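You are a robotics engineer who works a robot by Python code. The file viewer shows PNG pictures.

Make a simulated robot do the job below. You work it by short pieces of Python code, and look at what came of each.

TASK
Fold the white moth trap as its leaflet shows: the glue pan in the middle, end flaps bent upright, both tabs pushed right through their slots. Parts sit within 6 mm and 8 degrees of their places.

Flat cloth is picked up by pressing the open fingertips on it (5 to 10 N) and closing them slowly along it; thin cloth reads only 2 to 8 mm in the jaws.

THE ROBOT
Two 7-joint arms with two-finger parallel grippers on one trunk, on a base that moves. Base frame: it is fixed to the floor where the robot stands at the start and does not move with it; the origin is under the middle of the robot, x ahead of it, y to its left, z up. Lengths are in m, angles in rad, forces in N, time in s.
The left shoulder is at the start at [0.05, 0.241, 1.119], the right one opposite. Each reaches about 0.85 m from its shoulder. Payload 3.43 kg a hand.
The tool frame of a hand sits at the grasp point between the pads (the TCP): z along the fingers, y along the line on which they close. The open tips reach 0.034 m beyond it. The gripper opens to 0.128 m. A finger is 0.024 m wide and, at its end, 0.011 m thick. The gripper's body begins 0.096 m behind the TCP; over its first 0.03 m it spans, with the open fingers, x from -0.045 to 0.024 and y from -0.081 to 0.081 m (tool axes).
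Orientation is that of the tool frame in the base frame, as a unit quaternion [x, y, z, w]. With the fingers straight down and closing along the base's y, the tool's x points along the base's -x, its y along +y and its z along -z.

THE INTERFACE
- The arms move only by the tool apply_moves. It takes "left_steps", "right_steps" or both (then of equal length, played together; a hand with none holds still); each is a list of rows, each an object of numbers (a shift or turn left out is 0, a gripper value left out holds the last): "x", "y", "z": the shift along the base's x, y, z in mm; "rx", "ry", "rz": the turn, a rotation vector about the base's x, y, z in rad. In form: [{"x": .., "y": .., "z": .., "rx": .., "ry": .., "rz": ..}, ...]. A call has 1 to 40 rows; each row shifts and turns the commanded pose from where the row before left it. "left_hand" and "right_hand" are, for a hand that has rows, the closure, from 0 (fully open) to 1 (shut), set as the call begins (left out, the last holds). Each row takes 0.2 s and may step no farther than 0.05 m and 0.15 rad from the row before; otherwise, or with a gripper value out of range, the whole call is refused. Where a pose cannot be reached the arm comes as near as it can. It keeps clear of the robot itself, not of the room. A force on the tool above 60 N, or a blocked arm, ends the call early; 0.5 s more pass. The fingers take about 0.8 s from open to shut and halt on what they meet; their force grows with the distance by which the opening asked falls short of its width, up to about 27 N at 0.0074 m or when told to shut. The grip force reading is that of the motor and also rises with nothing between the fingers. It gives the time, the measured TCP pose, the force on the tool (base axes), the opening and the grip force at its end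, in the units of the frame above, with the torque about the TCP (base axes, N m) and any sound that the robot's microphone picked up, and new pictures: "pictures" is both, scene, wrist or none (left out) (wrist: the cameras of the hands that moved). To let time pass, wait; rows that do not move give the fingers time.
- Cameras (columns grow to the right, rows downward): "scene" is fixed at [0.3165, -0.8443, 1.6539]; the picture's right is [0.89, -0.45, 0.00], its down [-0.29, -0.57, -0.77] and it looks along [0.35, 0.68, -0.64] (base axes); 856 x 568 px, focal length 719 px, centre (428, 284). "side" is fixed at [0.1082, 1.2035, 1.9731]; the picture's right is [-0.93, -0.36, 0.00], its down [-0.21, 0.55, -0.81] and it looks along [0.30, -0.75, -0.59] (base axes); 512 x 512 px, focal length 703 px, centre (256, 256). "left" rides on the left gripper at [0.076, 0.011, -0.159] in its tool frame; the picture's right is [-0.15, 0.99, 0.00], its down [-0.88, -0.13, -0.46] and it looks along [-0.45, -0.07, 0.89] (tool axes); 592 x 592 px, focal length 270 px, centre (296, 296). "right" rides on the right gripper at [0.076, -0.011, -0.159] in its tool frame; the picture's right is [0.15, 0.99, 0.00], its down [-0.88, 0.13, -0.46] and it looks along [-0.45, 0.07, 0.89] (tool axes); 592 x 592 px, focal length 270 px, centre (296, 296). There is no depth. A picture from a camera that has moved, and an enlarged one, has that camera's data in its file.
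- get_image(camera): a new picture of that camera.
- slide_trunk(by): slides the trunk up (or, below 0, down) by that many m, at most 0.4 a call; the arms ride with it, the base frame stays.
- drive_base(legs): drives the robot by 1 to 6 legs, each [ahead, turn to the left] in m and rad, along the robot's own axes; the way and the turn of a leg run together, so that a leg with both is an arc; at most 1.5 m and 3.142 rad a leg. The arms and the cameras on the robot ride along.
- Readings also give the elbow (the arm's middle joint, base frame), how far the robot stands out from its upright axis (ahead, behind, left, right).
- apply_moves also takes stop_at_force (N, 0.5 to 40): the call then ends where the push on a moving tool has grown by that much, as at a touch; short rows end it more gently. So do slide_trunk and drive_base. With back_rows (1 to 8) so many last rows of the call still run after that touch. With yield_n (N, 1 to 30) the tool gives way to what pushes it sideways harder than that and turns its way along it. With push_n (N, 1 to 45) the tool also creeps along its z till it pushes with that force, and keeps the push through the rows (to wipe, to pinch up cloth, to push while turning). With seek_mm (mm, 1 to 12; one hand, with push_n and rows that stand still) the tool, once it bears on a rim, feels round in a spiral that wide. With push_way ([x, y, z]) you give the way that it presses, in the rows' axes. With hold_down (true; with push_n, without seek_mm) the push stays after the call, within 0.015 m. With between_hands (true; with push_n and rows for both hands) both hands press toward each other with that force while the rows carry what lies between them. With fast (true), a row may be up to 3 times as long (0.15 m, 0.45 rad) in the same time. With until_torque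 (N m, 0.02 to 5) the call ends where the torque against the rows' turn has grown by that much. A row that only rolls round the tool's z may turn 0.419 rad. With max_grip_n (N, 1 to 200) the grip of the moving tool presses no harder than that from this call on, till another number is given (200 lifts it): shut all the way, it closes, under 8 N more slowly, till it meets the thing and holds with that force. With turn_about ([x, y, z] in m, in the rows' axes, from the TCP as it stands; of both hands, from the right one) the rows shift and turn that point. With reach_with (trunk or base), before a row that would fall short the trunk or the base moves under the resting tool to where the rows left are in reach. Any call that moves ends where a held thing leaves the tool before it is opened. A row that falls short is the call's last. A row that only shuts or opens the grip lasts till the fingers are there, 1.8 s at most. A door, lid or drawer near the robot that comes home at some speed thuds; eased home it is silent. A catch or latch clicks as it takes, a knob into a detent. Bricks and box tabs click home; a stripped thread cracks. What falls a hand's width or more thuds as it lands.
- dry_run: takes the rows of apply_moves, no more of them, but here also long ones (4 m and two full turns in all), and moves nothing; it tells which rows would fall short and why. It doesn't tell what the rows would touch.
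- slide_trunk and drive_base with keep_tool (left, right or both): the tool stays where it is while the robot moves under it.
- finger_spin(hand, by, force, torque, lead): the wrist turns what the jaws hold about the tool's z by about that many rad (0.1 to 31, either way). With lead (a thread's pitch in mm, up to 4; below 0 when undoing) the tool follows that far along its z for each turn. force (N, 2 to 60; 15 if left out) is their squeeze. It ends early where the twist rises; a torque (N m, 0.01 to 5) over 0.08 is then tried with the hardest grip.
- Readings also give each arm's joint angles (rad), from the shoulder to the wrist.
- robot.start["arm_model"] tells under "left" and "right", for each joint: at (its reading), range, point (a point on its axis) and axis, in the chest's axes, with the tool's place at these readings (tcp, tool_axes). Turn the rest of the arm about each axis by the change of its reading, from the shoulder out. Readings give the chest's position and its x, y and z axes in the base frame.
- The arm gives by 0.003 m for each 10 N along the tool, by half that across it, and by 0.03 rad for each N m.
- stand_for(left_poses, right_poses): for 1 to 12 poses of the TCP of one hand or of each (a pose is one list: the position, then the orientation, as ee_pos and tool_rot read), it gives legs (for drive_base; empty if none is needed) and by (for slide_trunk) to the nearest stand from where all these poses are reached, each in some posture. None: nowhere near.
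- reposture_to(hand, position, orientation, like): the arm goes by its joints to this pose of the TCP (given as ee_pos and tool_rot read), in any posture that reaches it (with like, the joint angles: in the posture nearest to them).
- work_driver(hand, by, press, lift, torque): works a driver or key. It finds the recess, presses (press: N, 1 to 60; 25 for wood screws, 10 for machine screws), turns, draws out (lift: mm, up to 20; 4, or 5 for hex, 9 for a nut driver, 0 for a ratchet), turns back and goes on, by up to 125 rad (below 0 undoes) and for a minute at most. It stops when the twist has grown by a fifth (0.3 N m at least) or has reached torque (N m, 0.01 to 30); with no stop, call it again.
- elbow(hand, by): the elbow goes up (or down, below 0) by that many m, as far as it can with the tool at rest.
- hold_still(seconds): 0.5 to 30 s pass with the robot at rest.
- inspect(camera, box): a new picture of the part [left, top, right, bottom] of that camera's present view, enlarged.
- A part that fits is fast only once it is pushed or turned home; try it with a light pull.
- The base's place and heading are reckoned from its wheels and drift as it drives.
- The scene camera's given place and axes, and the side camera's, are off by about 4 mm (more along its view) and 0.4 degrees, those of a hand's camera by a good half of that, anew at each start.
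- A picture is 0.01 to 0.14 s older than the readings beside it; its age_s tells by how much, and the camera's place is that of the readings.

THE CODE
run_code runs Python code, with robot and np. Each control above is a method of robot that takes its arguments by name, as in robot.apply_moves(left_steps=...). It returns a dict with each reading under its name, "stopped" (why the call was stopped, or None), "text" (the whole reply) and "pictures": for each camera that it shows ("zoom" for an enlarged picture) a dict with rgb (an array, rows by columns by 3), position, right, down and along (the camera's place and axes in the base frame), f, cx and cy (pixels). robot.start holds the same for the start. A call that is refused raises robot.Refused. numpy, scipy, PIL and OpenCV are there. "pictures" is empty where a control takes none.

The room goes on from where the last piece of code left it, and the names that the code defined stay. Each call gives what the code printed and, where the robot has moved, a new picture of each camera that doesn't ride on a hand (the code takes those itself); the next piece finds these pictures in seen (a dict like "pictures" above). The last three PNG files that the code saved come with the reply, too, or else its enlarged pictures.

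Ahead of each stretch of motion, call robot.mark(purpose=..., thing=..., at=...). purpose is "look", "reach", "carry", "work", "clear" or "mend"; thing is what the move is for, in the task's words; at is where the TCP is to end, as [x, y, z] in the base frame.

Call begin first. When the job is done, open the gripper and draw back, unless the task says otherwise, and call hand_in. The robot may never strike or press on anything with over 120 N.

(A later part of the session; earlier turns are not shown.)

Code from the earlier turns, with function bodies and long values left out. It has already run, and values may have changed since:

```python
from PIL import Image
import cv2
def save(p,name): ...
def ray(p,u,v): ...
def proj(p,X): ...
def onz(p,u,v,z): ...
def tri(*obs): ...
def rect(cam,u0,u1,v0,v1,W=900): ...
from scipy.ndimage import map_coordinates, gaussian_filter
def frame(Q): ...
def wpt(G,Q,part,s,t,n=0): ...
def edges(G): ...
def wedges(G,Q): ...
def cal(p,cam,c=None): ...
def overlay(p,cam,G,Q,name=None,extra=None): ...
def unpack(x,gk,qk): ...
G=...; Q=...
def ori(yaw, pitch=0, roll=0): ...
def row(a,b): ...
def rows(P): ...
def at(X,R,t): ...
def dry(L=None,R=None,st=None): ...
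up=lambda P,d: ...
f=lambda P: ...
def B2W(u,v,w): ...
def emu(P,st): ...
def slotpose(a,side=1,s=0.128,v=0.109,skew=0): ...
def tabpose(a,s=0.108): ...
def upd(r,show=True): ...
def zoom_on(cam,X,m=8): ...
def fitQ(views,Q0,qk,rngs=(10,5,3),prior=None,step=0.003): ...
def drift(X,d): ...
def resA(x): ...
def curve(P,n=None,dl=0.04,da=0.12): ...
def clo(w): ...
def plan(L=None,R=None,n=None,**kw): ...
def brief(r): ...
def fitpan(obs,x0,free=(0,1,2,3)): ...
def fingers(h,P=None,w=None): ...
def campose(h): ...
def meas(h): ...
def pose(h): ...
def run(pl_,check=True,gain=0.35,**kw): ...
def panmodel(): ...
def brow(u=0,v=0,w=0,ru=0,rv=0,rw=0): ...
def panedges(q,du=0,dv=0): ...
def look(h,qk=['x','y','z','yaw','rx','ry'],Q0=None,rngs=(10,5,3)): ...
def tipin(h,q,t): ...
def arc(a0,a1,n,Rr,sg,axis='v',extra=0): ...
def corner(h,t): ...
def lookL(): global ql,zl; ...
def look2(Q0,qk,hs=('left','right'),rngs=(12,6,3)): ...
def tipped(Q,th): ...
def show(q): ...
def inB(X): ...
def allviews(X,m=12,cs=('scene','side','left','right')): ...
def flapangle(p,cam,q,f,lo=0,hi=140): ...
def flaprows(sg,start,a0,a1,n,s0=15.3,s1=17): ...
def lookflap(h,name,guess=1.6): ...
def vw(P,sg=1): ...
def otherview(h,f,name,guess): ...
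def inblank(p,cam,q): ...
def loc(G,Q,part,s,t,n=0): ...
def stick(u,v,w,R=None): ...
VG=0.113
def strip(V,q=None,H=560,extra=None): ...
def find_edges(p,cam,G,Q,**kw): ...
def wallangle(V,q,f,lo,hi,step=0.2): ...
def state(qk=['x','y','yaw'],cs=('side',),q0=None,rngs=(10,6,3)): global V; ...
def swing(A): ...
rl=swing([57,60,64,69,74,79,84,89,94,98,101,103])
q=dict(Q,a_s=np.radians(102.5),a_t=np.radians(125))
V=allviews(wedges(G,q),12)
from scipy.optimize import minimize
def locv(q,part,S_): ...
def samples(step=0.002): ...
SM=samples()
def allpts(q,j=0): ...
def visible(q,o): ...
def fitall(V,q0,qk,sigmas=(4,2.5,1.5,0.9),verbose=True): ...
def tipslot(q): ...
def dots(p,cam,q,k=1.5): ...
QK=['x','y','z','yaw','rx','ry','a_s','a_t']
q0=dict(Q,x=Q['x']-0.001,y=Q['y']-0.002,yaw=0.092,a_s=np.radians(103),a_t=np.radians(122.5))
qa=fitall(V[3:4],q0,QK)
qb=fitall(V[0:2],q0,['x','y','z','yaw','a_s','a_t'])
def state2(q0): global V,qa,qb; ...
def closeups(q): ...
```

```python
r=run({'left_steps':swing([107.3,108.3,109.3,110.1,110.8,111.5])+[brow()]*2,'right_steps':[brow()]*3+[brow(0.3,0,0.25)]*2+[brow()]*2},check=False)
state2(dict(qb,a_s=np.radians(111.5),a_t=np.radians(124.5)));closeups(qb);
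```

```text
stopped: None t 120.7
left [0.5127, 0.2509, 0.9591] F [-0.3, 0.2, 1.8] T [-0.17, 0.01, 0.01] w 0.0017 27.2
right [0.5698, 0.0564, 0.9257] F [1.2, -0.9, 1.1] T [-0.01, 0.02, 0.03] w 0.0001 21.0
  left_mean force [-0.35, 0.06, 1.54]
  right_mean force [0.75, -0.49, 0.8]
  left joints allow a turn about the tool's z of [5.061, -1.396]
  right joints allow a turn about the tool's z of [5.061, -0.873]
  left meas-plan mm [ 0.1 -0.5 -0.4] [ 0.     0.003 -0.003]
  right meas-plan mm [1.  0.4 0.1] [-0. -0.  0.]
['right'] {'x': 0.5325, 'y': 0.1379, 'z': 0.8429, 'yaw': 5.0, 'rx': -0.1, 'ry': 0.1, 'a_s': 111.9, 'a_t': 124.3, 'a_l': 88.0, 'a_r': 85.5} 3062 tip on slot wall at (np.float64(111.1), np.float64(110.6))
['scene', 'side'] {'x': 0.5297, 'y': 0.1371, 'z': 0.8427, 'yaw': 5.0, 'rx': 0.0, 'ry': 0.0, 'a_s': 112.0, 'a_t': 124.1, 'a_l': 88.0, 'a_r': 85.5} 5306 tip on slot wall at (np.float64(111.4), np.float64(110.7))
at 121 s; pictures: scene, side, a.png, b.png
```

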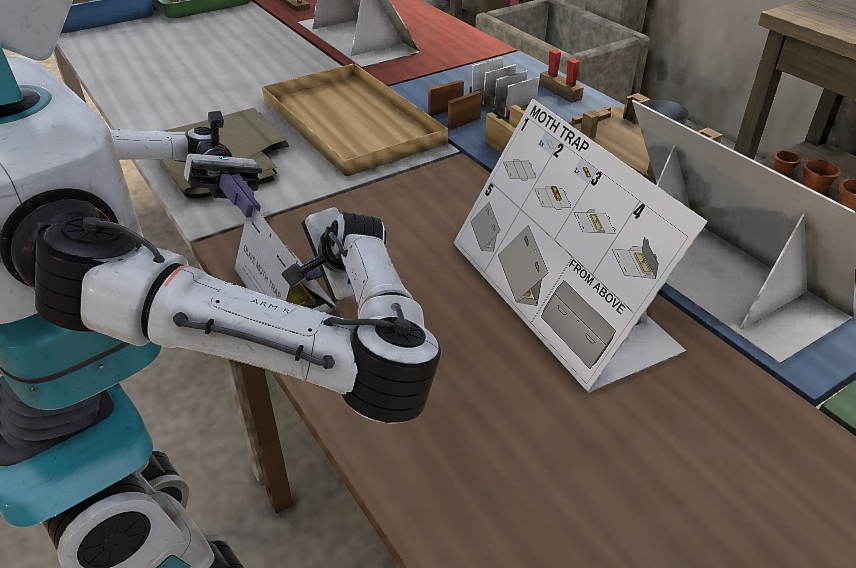

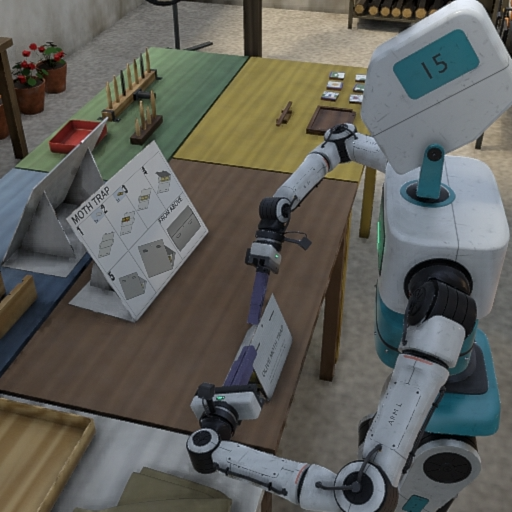

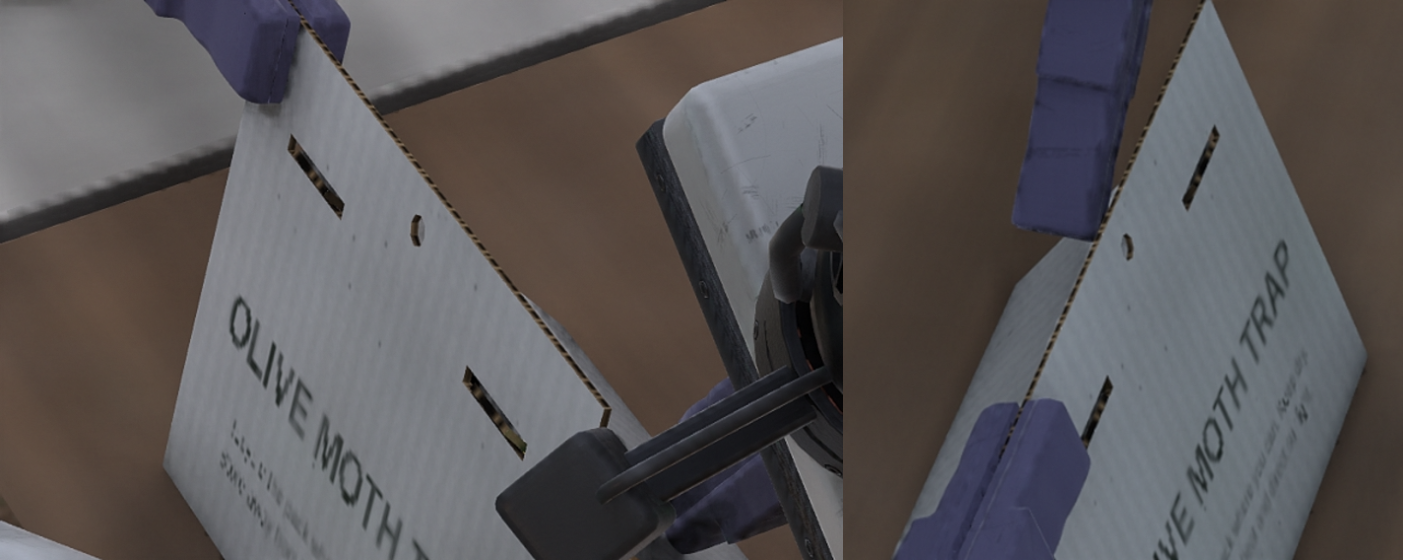

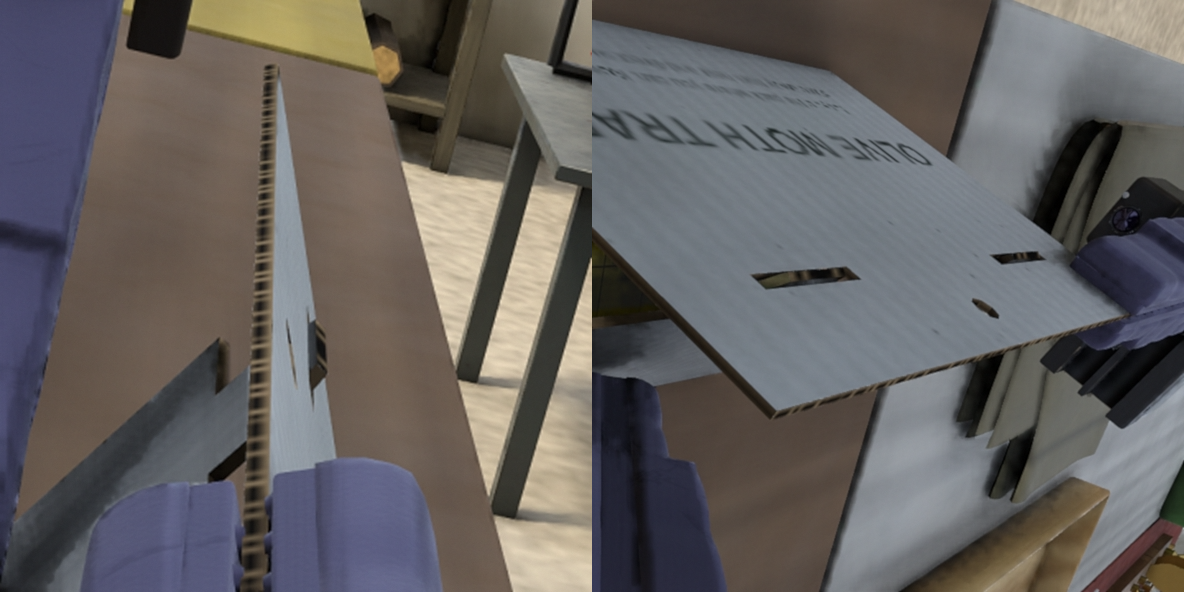

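```python
robot.mark(purpose='work',thing='both tabs through their slots',at=slotpose(120,s=0.127,v=VG)[0].tolist())
rl=swing(np.linspace(111.5,117.5,7))
r=run({'left_steps':rl+[brow()]*2,'right_steps':[brow(0.65,0,0.33)]*6+[brow()]*2},check=False)
state2(dict(qb,a_s=np.radians(117),a_t=np.radians(121.5)));closeups(qb);
```

```text
stopped: None t 122.4
left [0.5238, 0.2521, 0.9569] F [-2.9, 3.0, 9.8] T [-0.02, -0.24, -0.23] w 0.0014 27.0
right [0.5717, 0.0566, 0.9275] F [2.3, -1.3, 1.2] T [-0.01, 0.05, 0.01] w 0.0001 21.1
  left_mean force [-3.36, 2.24, 9.0]
  right_mean force [1.51, -0.54, -0.05]
  left joints allow a turn about the tool's z of [5.236, -1.222]
  right joints allow a turn about the tool's z of [5.061, -0.873]
  heard click, click, click, click
  left meas-plan mm [-1.4  0.4  3. ] [-0.003 -0.012 -0.005]
  right meas-plan mm [-2.1 -0.4 -0.5] [-0. -0.  0.]
['right'] {'x': 0.5303, 'y': 0.1371, 'z': 0.8431, 'yaw': 4.9, 'rx': -0.2, 'ry': 1.0, 'a_s': 115.6, 'a_t': 122.5, 'a_l': 88.0, 'a_r': 85.5} 3199 tip on slot wall at (np.float64(114.3), np.float64(111.7))
['scene', 'side'] {'x': 0.5297, 'y': 0.1378, 'z': 0.8441, 'yaw': 4.8, 'rx': 0.0, 'ry': 0.0, 'a_s': 116.7, 'a_t': 121.7, 'a_l': 88.0, 'a_r': 85.5} 5139 tip on slot wall at (np.float64(115.7), np.float64(112.3))
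at 122 s; pictures: scene, side, a.png, b.png
```

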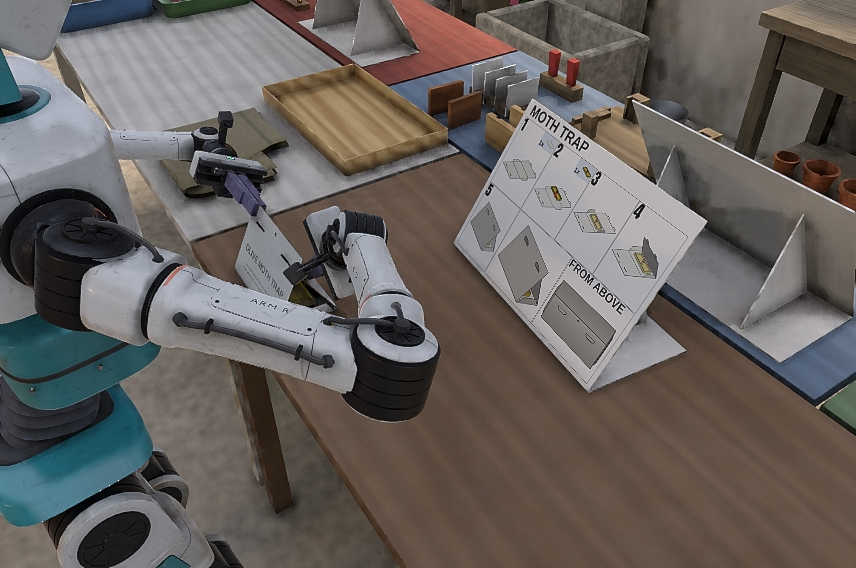

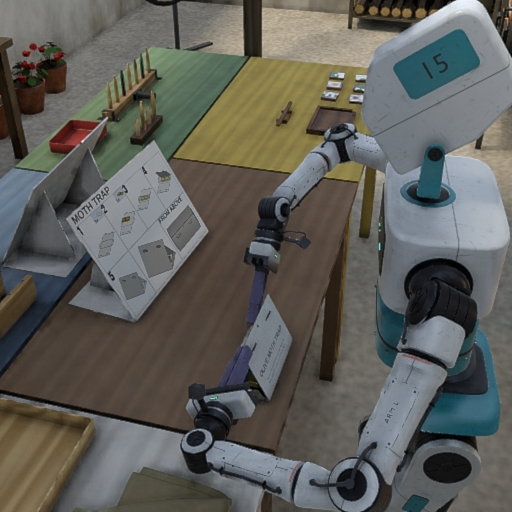

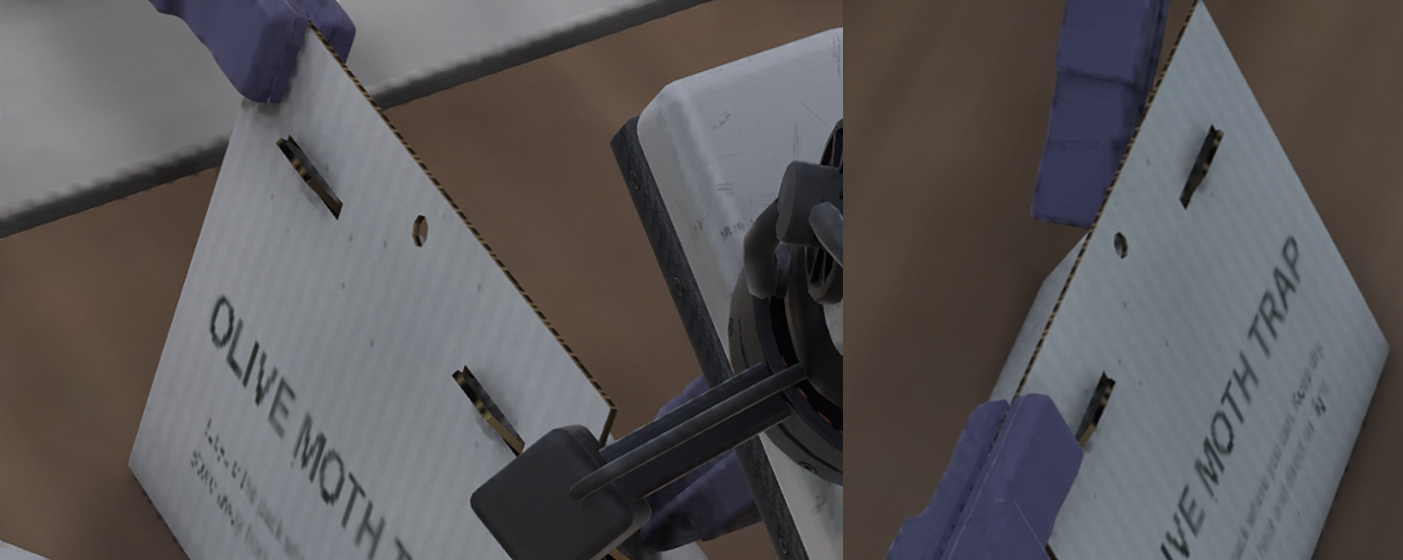

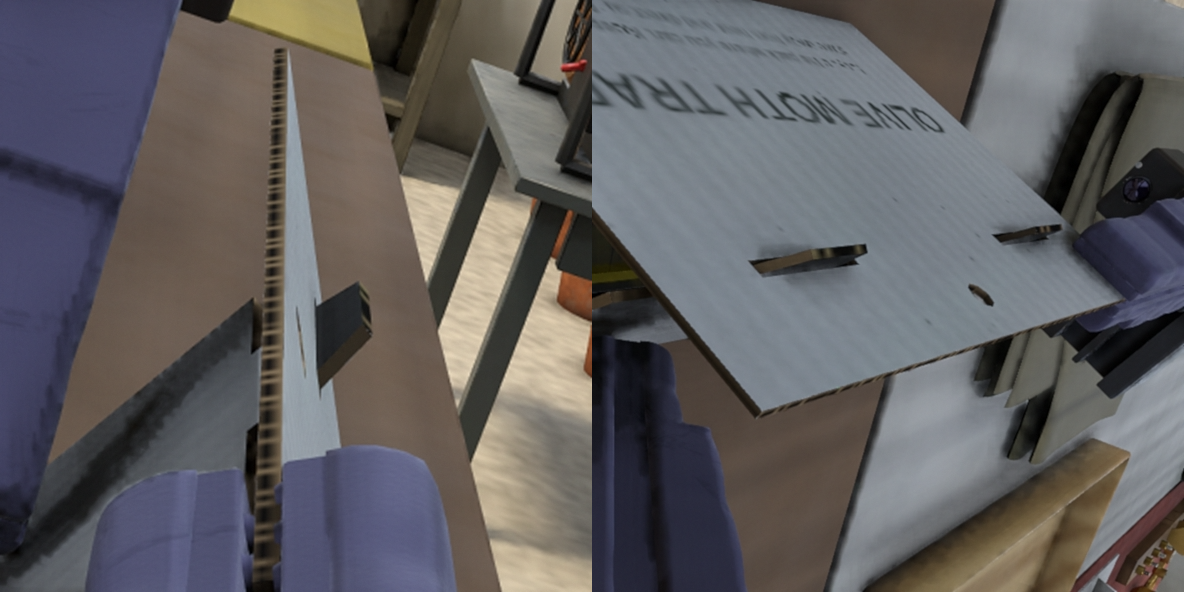

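```python
rl=swing(np.linspace(117.5,120,5))
for w in rl:w['z']-=0.3
r=run({'left_steps':rl+[brow()]*2,'right_steps':[brow(0.75,0,0.4)]*4+[brow()]*2},check=False,stop_at_force=14)
state2(dict(qa,a_s=np.radians(118.5),a_t=np.radians(121)));closeups(qb);
```

```text
stopped: None t 124.4
left [0.5288, 0.2523, 0.9552] F [-3.6, 1.3, 11.3] T [-0.12, -0.27, 0.0] w 0.0014 27.2
right [0.5746, 0.0574, 0.9288] F [-0.2, 0.3, -0.3] T [-0.03, 0.0, 0.01] w 0.0001 21.1
  left_mean force [-3.3, 1.35, 12.19]
  right_mean force [0.16, -0.35, 0.04]
  left joints allow a turn about the tool's z of [5.236, -1.222]
  right joints allow a turn about the tool's z of [5.061, -0.873]
  left meas-plan mm [-0.8 -0.8  3.8] [-0.009 -0.012  0.004]
  right meas-plan mm [-0.6  0.2 -0. ] [-0. -0.  0.]
['right'] {'x': 0.533, 'y': 0.1365, 'z': 0.843, 'yaw': 5.2, 'rx': -0.3, 'ry': 0.9, 'a_s': 117.4, 'a_t': 121.7, 'a_l': 88.0, 'a_r': 85.5} 3168 tip on slot wall at (np.float64(115.8), np.float64(112.3))
['scene', 'side'] {'x': 0.5325, 'y': 0.1366, 'z': 0.843, 'yaw': 5.2, 'rx': -0.2, 'ry': 1.0, 'a_s': 117.1, 'a_t': 121.8, 'a_l': 88.0, 'a_r': 85.5} 5263 tip on slot wall at (np.float64(115.5), np.float64(112.2))
at 124 s; pictures: scene, side, a.png, b.png
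```

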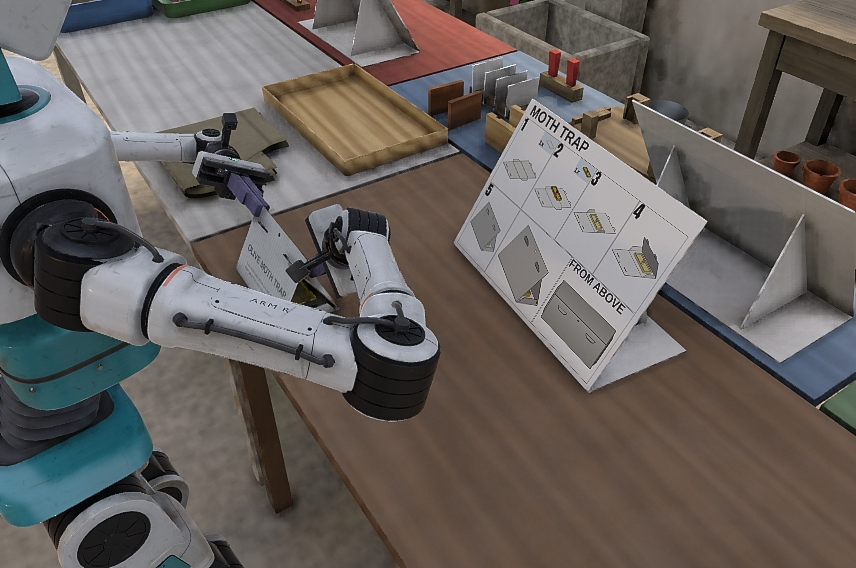

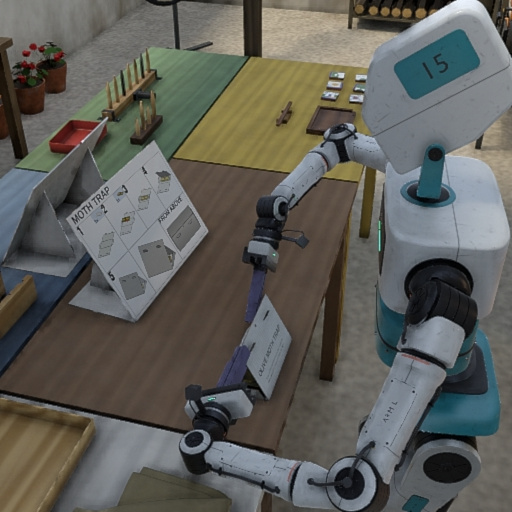

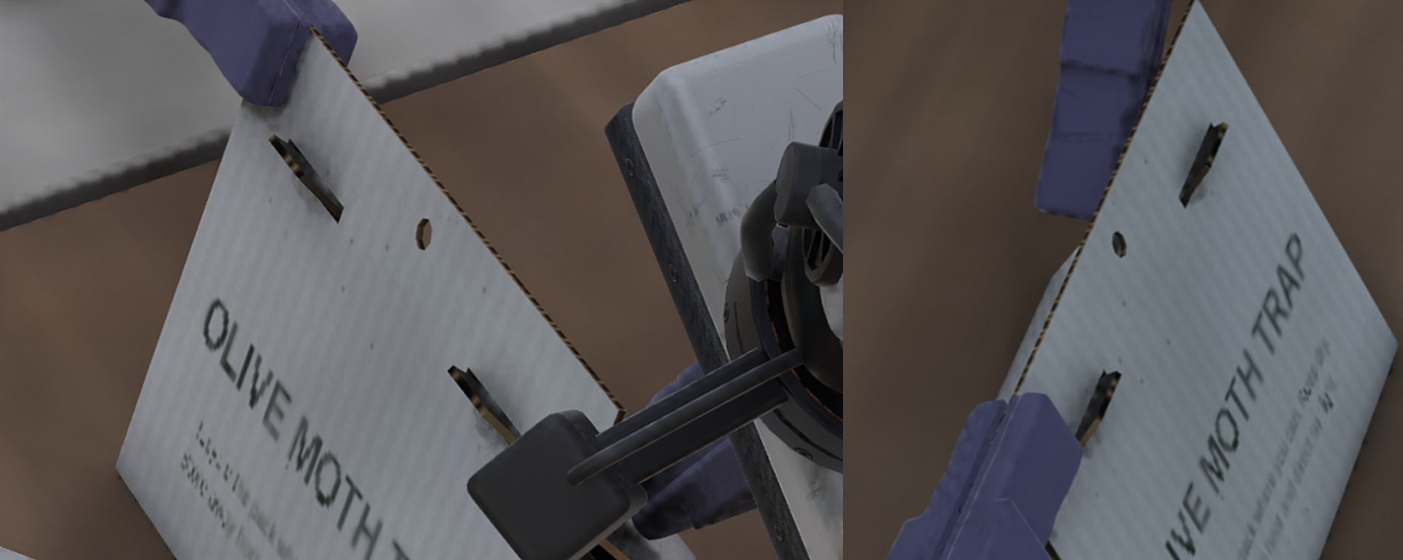

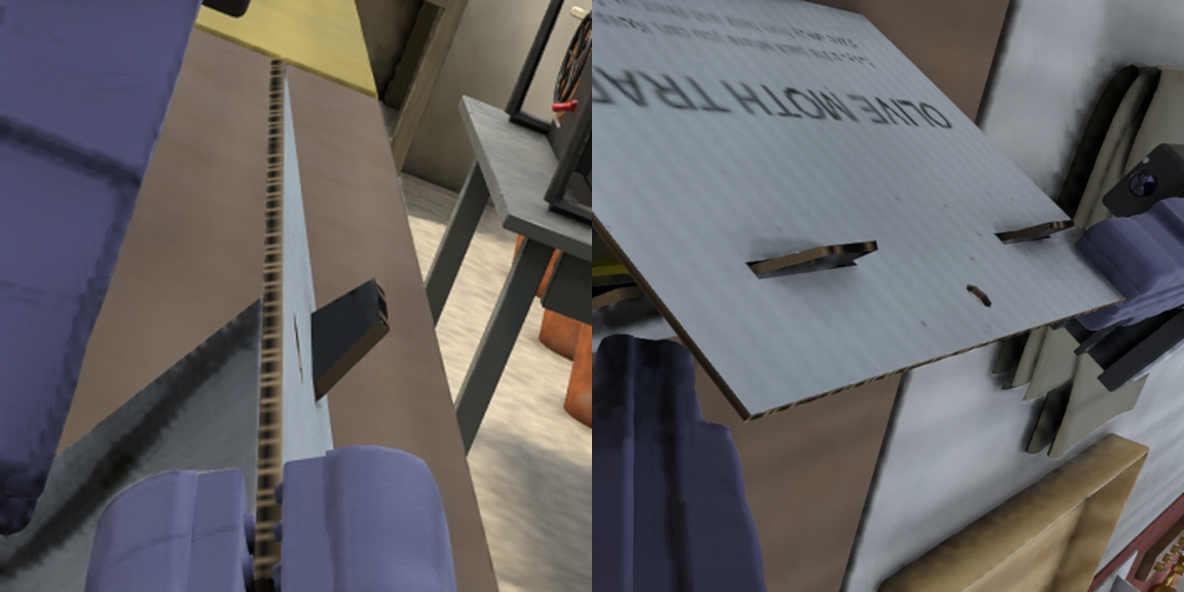

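```python
rl=[brow(u=0.85,w=-1.1,rv=np.radians(0.35))]*5
r=run({'left_steps':rl+[brow()]*2,'right_steps':[brow(0.6,0,0.2)]*5+[brow()]*2},check=False,stop_at_force=12)
state2(dict(qa,a_s=np.radians(119.5),a_t=np.radians(120.5),ry=0.008));closeups(qb);
```

```text
stopped: None t 126.0
left [0.5303, 0.2517, 0.9548] F [-5.5, 0.6, 19.6] T [-0.13, -0.41, -0.08] w 0.0015 27.0
right [0.5776, 0.0585, 0.9296] F [-0.1, -0.7, 0.9] T [0.04, -0.03, 0.0] w 0.0001 21.1
  left_mean force [-6.17, 0.23, 20.49]
  right_mean force [0.11, 0.32, -0.27]
  left joints allow a turn about the tool's z of [5.236, -1.222]
  right joints allow a turn about the tool's z of [6.109, -0.873]
  heard click, click
  left meas-plan mm [-3.5 -1.1  7.9] [-0.009 -0.019 -0.003]
  right meas-plan mm [-0.7  0.9 -1.1] [ 0.002 -0.003  0.001]
['right'] {'x': 0.5347, 'y': 0.1366, 'z': 0.8417, 'yaw': 5.1, 'rx': -0.3, 'ry': 0.9, 'a_s': 117.7, 'a_t': 121.5, 'a_l': 88.0, 'a_r': 85.5} 3133 tip on slot wall at (np.float64(116.0), np.float64(112.4))
['scene', 'side'] {'x': 0.533, 'y': 0.1365, 'z': 0.8437, 'yaw': 5.0, 'rx': -0.3, 'ry': 0.5, 'a_s': 118.5, 'a_t': 121.0, 'a_l': 88.0, 'a_r': 85.5} 5101 tip on slot wall at (np.float64(116.9), np.float64(112.7))
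at 126 s; pictures: scene, side, a.png, b.png
```

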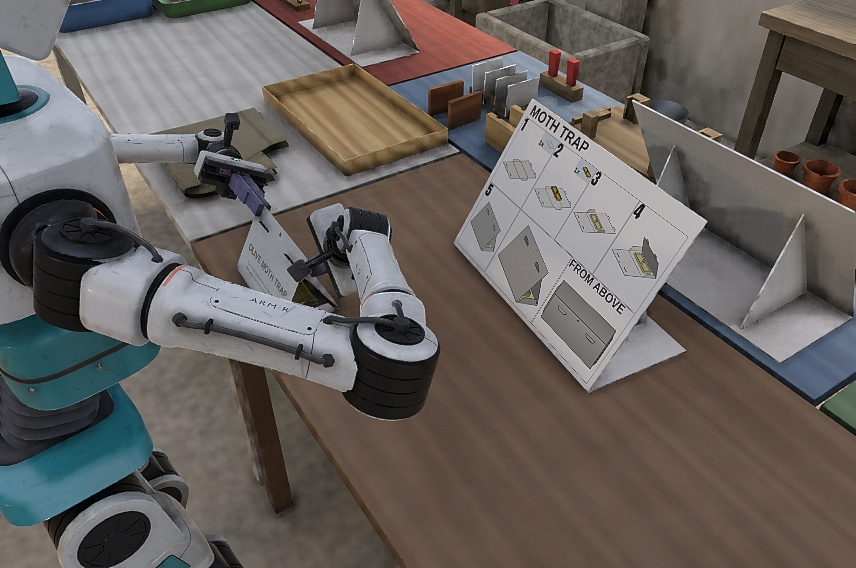

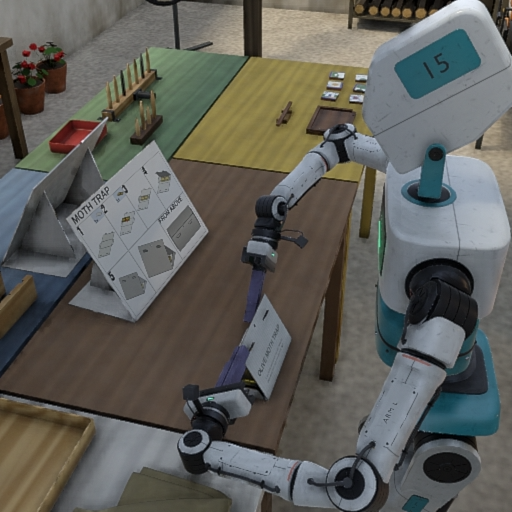

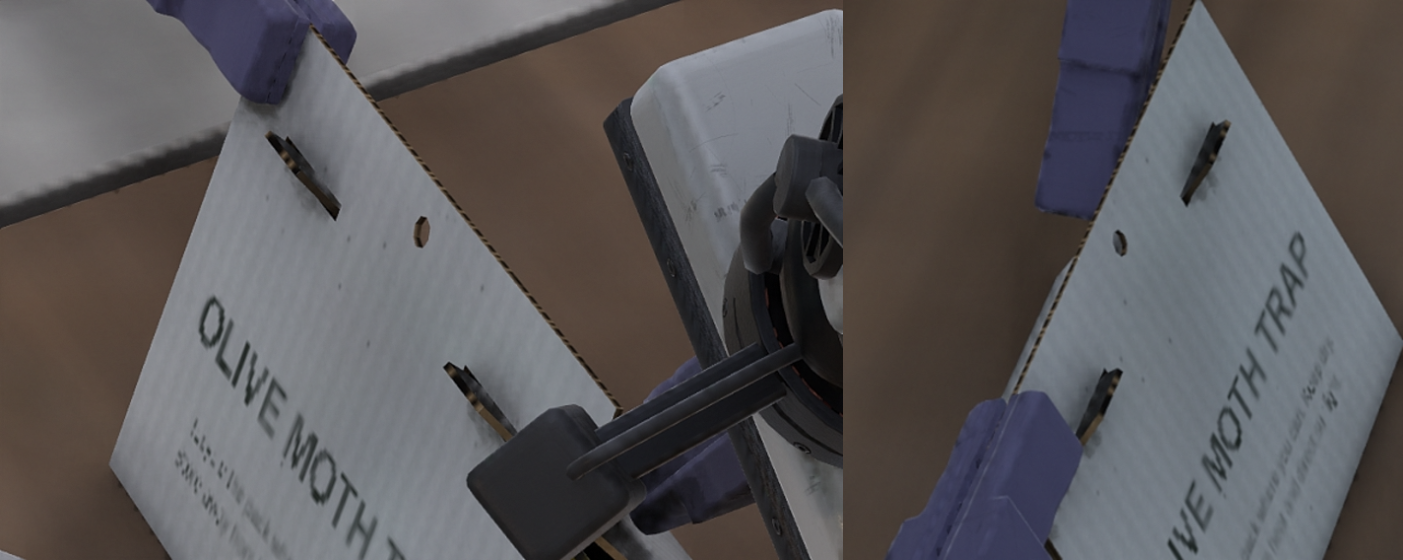

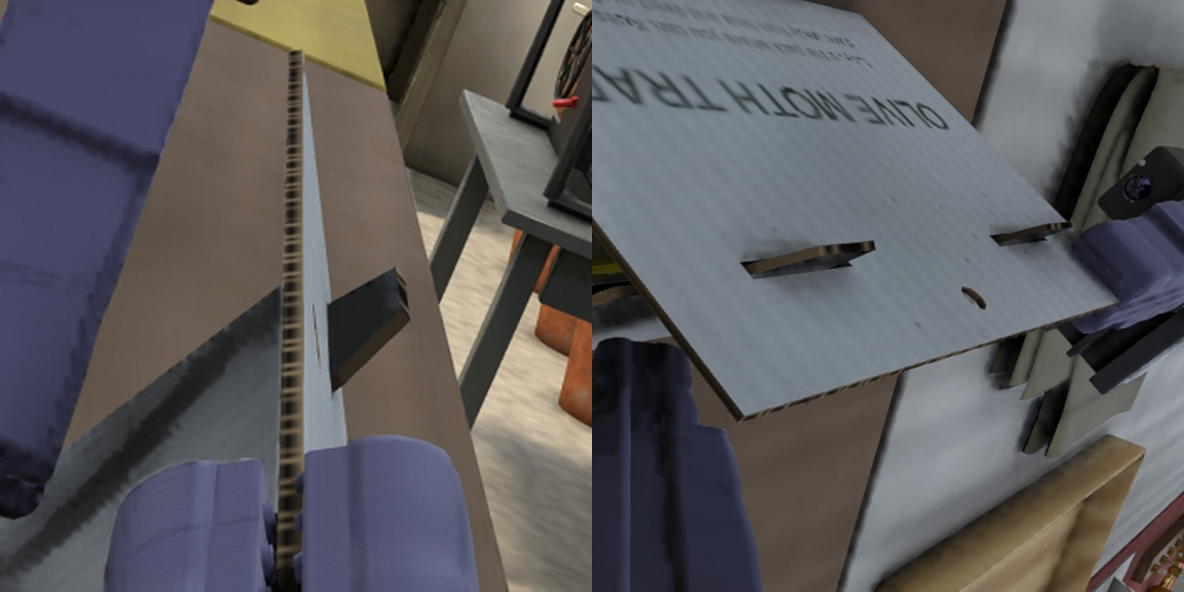

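```python
BXL=[250,110,360,290]
t0_=robot.inspect(camera='left',box=BXL)['pictures']['zoom']
rl=[brow(u=0.8,w=-1.1,rv=np.radians(0.1))]*4
r=run({'left_steps':rl+[brow()]*3},check=False,stop_at_force=10)
t1_=robot.inspect(camera='left',box=BXL)['pictures']['zoom']
def state3(q0):
    global V,qa,qb
    V=allviews(wedges(G,q0),12)
    qa=fitall(V[3:4],q0,QK);qb=fitall(V[0:2],q0,QK)
state3(dict(qb,a_s=np.radians(119),a_t=np.radians(120.7),ry=0.01));closeups(qb)
Image.fromarray(np.hstack([t0_['rgb'],t1_['rgb']])).save('c.png')
```

```text
stopped: None t 127.6
left [0.5353, 0.2523, 0.9513] F [-5.3, -1.3, 20.9] T [-0.24, -0.25, -0.07] w 0.0014 27.3
right [0.5777, 0.0584, 0.9298] F [0.5, -0.8, 0.4] T [-0.03, -0.04, -0.01] w 0.0001 21.0
  left_mean force [-5.48, -0.45, 20.69]
  right_mean force [-0.24, 0.05, -0.08]
  left joints allow a turn about the tool's z of [5.236, -1.222]
  left meas-plan mm [-0.2  0.2  5.9] [-0.006 -0.006 -0.002]
['right'] {'x': 0.5363, 'y': 0.1372, 'z': 0.8407, 'yaw': 5.1, 'rx': -0.3, 'ry': 0.3, 'a_s': 119.7, 'a_t': 120.6, 'a_l': 88.0, 'a_r': 85.5} 2988 tip on slot wall at (np.float64(117.6), np.float64(112.9))
['scene', 'side'] {'x': 0.5349, 'y': 0.1369, 'z': 0.8425, 'yaw': 5.0, 'rx': -0.1, 'ry': 0.3, 'a_s': 119.8, 'a_t': 120.5, 'a_l': 88.0, 'a_r': 85.5} 5246 tip on slot wall at (np.float64(117.8), np.float64(113.0))
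at 128 s; pictures: scene, side, a.png, b.png, c.png
```

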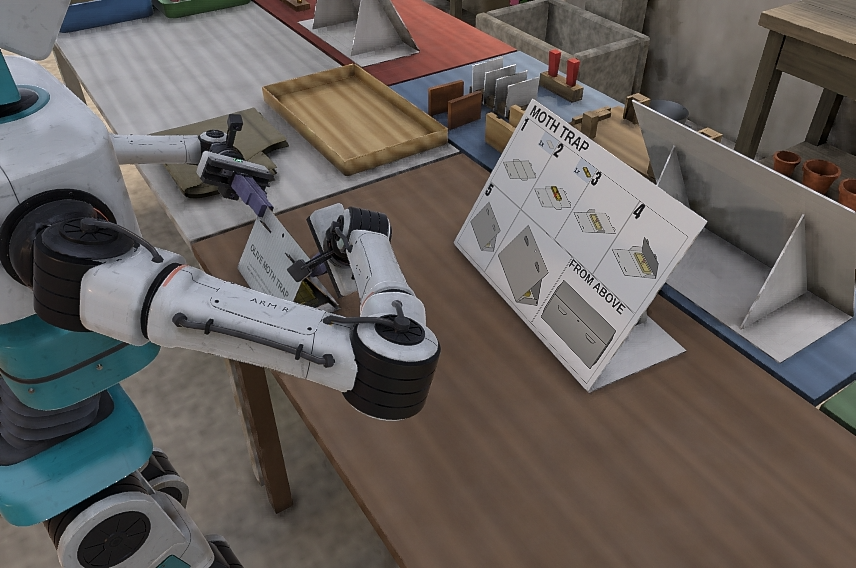

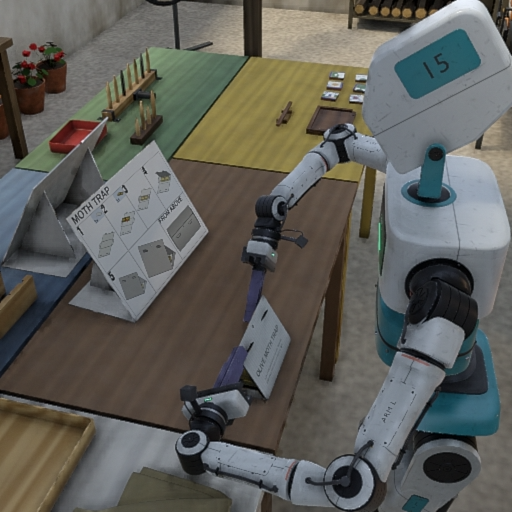

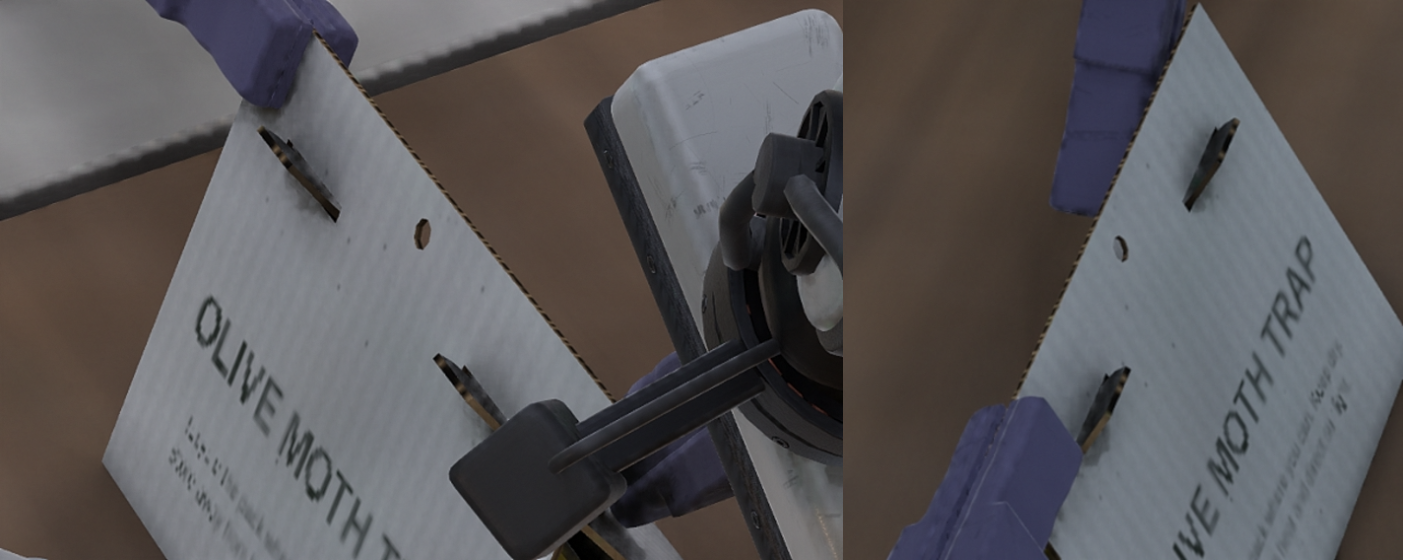

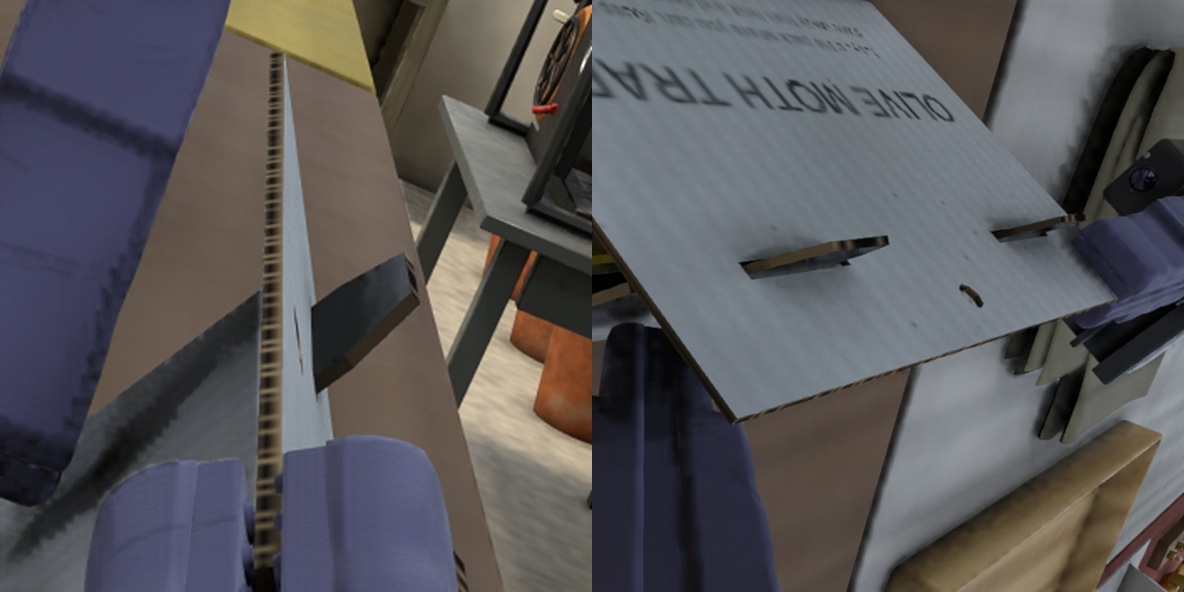

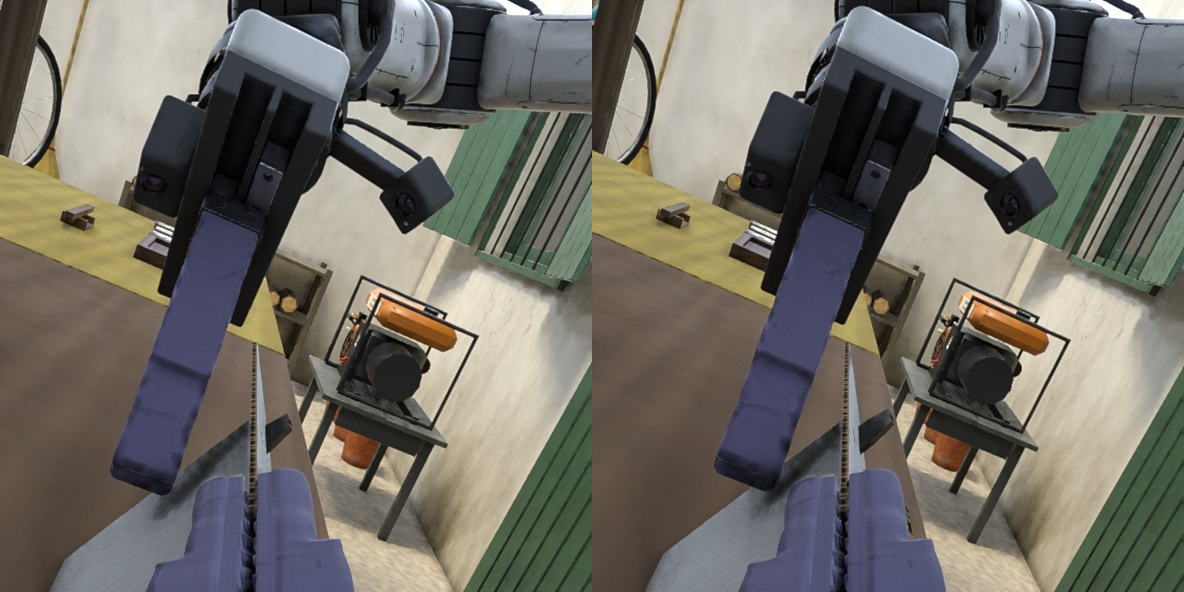

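```python
BXL=[270,190,340,270]
t0_=robot.inspect(camera='left',box=BXL)['pictures']['zoom']
rl=[brow(u=0.4,w=-0.95)]*3
r=run({'left_steps':rl+[brow()]*3,'right_steps':[brow(2.5,-1,1.5)]*3+[brow()]*3},check=False,stop_at_force=9)
t1_=robot.inspect(camera='left',box=BXL)['pictures']['zoom']
state3(qb)
Image.fromarray(np.hstack([t0_['rgb'],t1_['rgb']])).save('c.png')
```

```text
stopped: None t 129.5
left [0.5363, 0.2523, 0.9498] F [-6.0, -0.4, 26.0] T [-0.32, -0.2, -0.03] w 0.0014 27.1
right [0.5854, 0.0569, 0.9341] F [0.5, 0.3, -1.3] T [-0.02, 0.0, 0.02] w 0.0001 21.6
  left_mean force [-6.06, 0.02, 27.05]
  right_mean force [0.09, -0.08, 0.08]
  left joints allow a turn about the tool's z of [5.236, -1.222]
  right joints allow a turn about the tool's z of [6.109, -0.873]
  left meas-plan mm [-0.4 -0.5  5.4] [-0.013 -0.006  0.001]
  right meas-plan mm [-0.6  1.1  0.1] [ 0.001 -0.002  0.001]
['right'] {'x': 0.5372, 'y': 0.1376, 'z': 0.8421, 'yaw': 4.8, 'rx': -0.3, 'ry': 0.3, 'a_s': 120.1, 'a_t': 120.4, 'a_l': 88.0, 'a_r': 85.5} 2981 tip on slot wall at (np.float64(118.0), np.float64(113.1))
['scene', 'side'] {'x': 0.5359, 'y': 0.1369, 'z': 0.8424, 'yaw': 4.8, 'rx': -0.1, 'ry': 0.4, 'a_s': 119.8, 'a_t': 120.6, 'a_l': 88.0, 'a_r': 85.5} 5129 tip on slot wall at (np.float64(117.8), np.float64(113.0))
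at 130 s; pictures: scene, side, c.png
```

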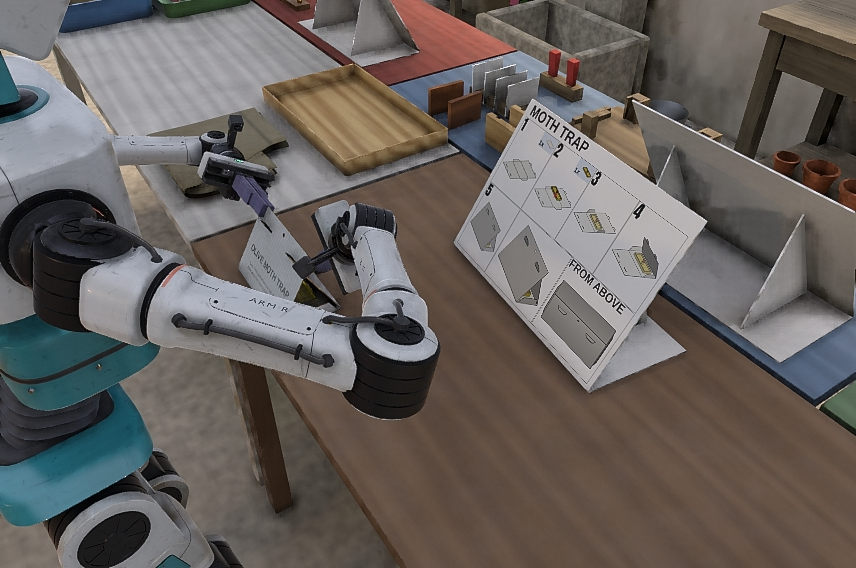

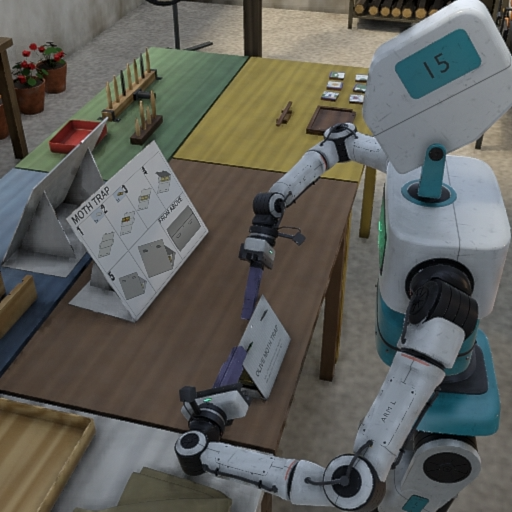

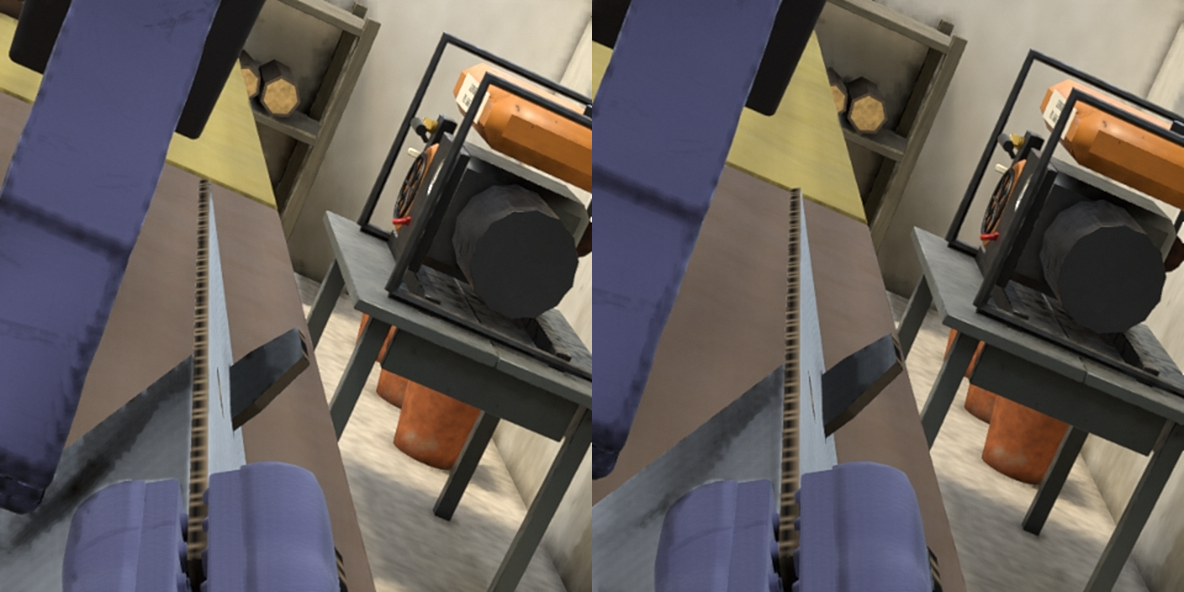

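```python
robot.mark(purpose='clear',thing='moth trap',at=[0.52,0.36,1.02])
r=run({'left_steps':[brow(u=-0.6,w=2.9,rv=-np.radians(0.45))]*4+[brow()]*2},check=False)
assert np.linalg.norm(r['left_mean force'])<7
r=run({'left_steps':[brow()]},check=False,left_hand=clo(0.028))
state3(dict(qb,ry=0,rx=0));closeups(qb);
```

```text
stopped: None t 130.8
left [0.5359, 0.2523, 0.9503] F [2.2, -1.5, 4.6] T [-0.43, -0.11, 0.06] w 0.0015 26.8
right [0.5879, 0.0563, 0.9332] F [0.3, 0.3, -0.3] T [0.03, 0.01, 0.01] w 0.0001 20.5
  left_mean force [1.54, -0.83, 3.97]
  right_mean force [0.26, 0.27, -0.4]
  left joints allow a turn about the tool's z of [5.236, -1.222]
  left meas-plan mm [ 1.9 -0.1 -7.7] [-0.001  0.014  0.01 ]
stopped: None t 132.0
left [0.5359, 0.2525, 0.9509] F [-0.2, -0.5, -0.3] T [-0.04, -0.02, -0.02] w 0.0278 0.1
right [0.5879, 0.0565, 0.933] F [0.9, -0.3, -0.1] T [-0.01, 0.01, 0.0] w 0.0001 21.5
  left_mean force [-0.1, -0.26, -0.32]
  right_mean force [-0.1, -0.12, -0.13]
  left joints allow a turn about the tool's z of [5.236, -1.222]
  left meas-plan mm [ 1.   0.1 -4.8] [-0.     0.006  0.003]
['right'] {'x': 0.5359, 'y': 0.1371, 'z': 0.8418, 'yaw': 4.9, 'rx': -0.2, 'ry': 0.1, 'a_s': 120.1, 'a_t': 120.4, 'a_l': 88.0, 'a_r': 85.5} 3070 tip on slot wall at (np.float64(118.1), np.float64(113.1))
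['scene', 'side'] {'x': 0.5358, 'y': 0.1372, 'z': 0.8425, 'yaw': 4.9, 'rx': -0.0, 'ry': 0.3, 'a_s': 119.8, 'a_t': 120.6, 'a_l': 88.0, 'a_r': 85.5} 5104 tip on slot wall at (np.float64(117.8), np.float64(113.0))
at 132 s; pictures: scene, side, a.png, b.png
```

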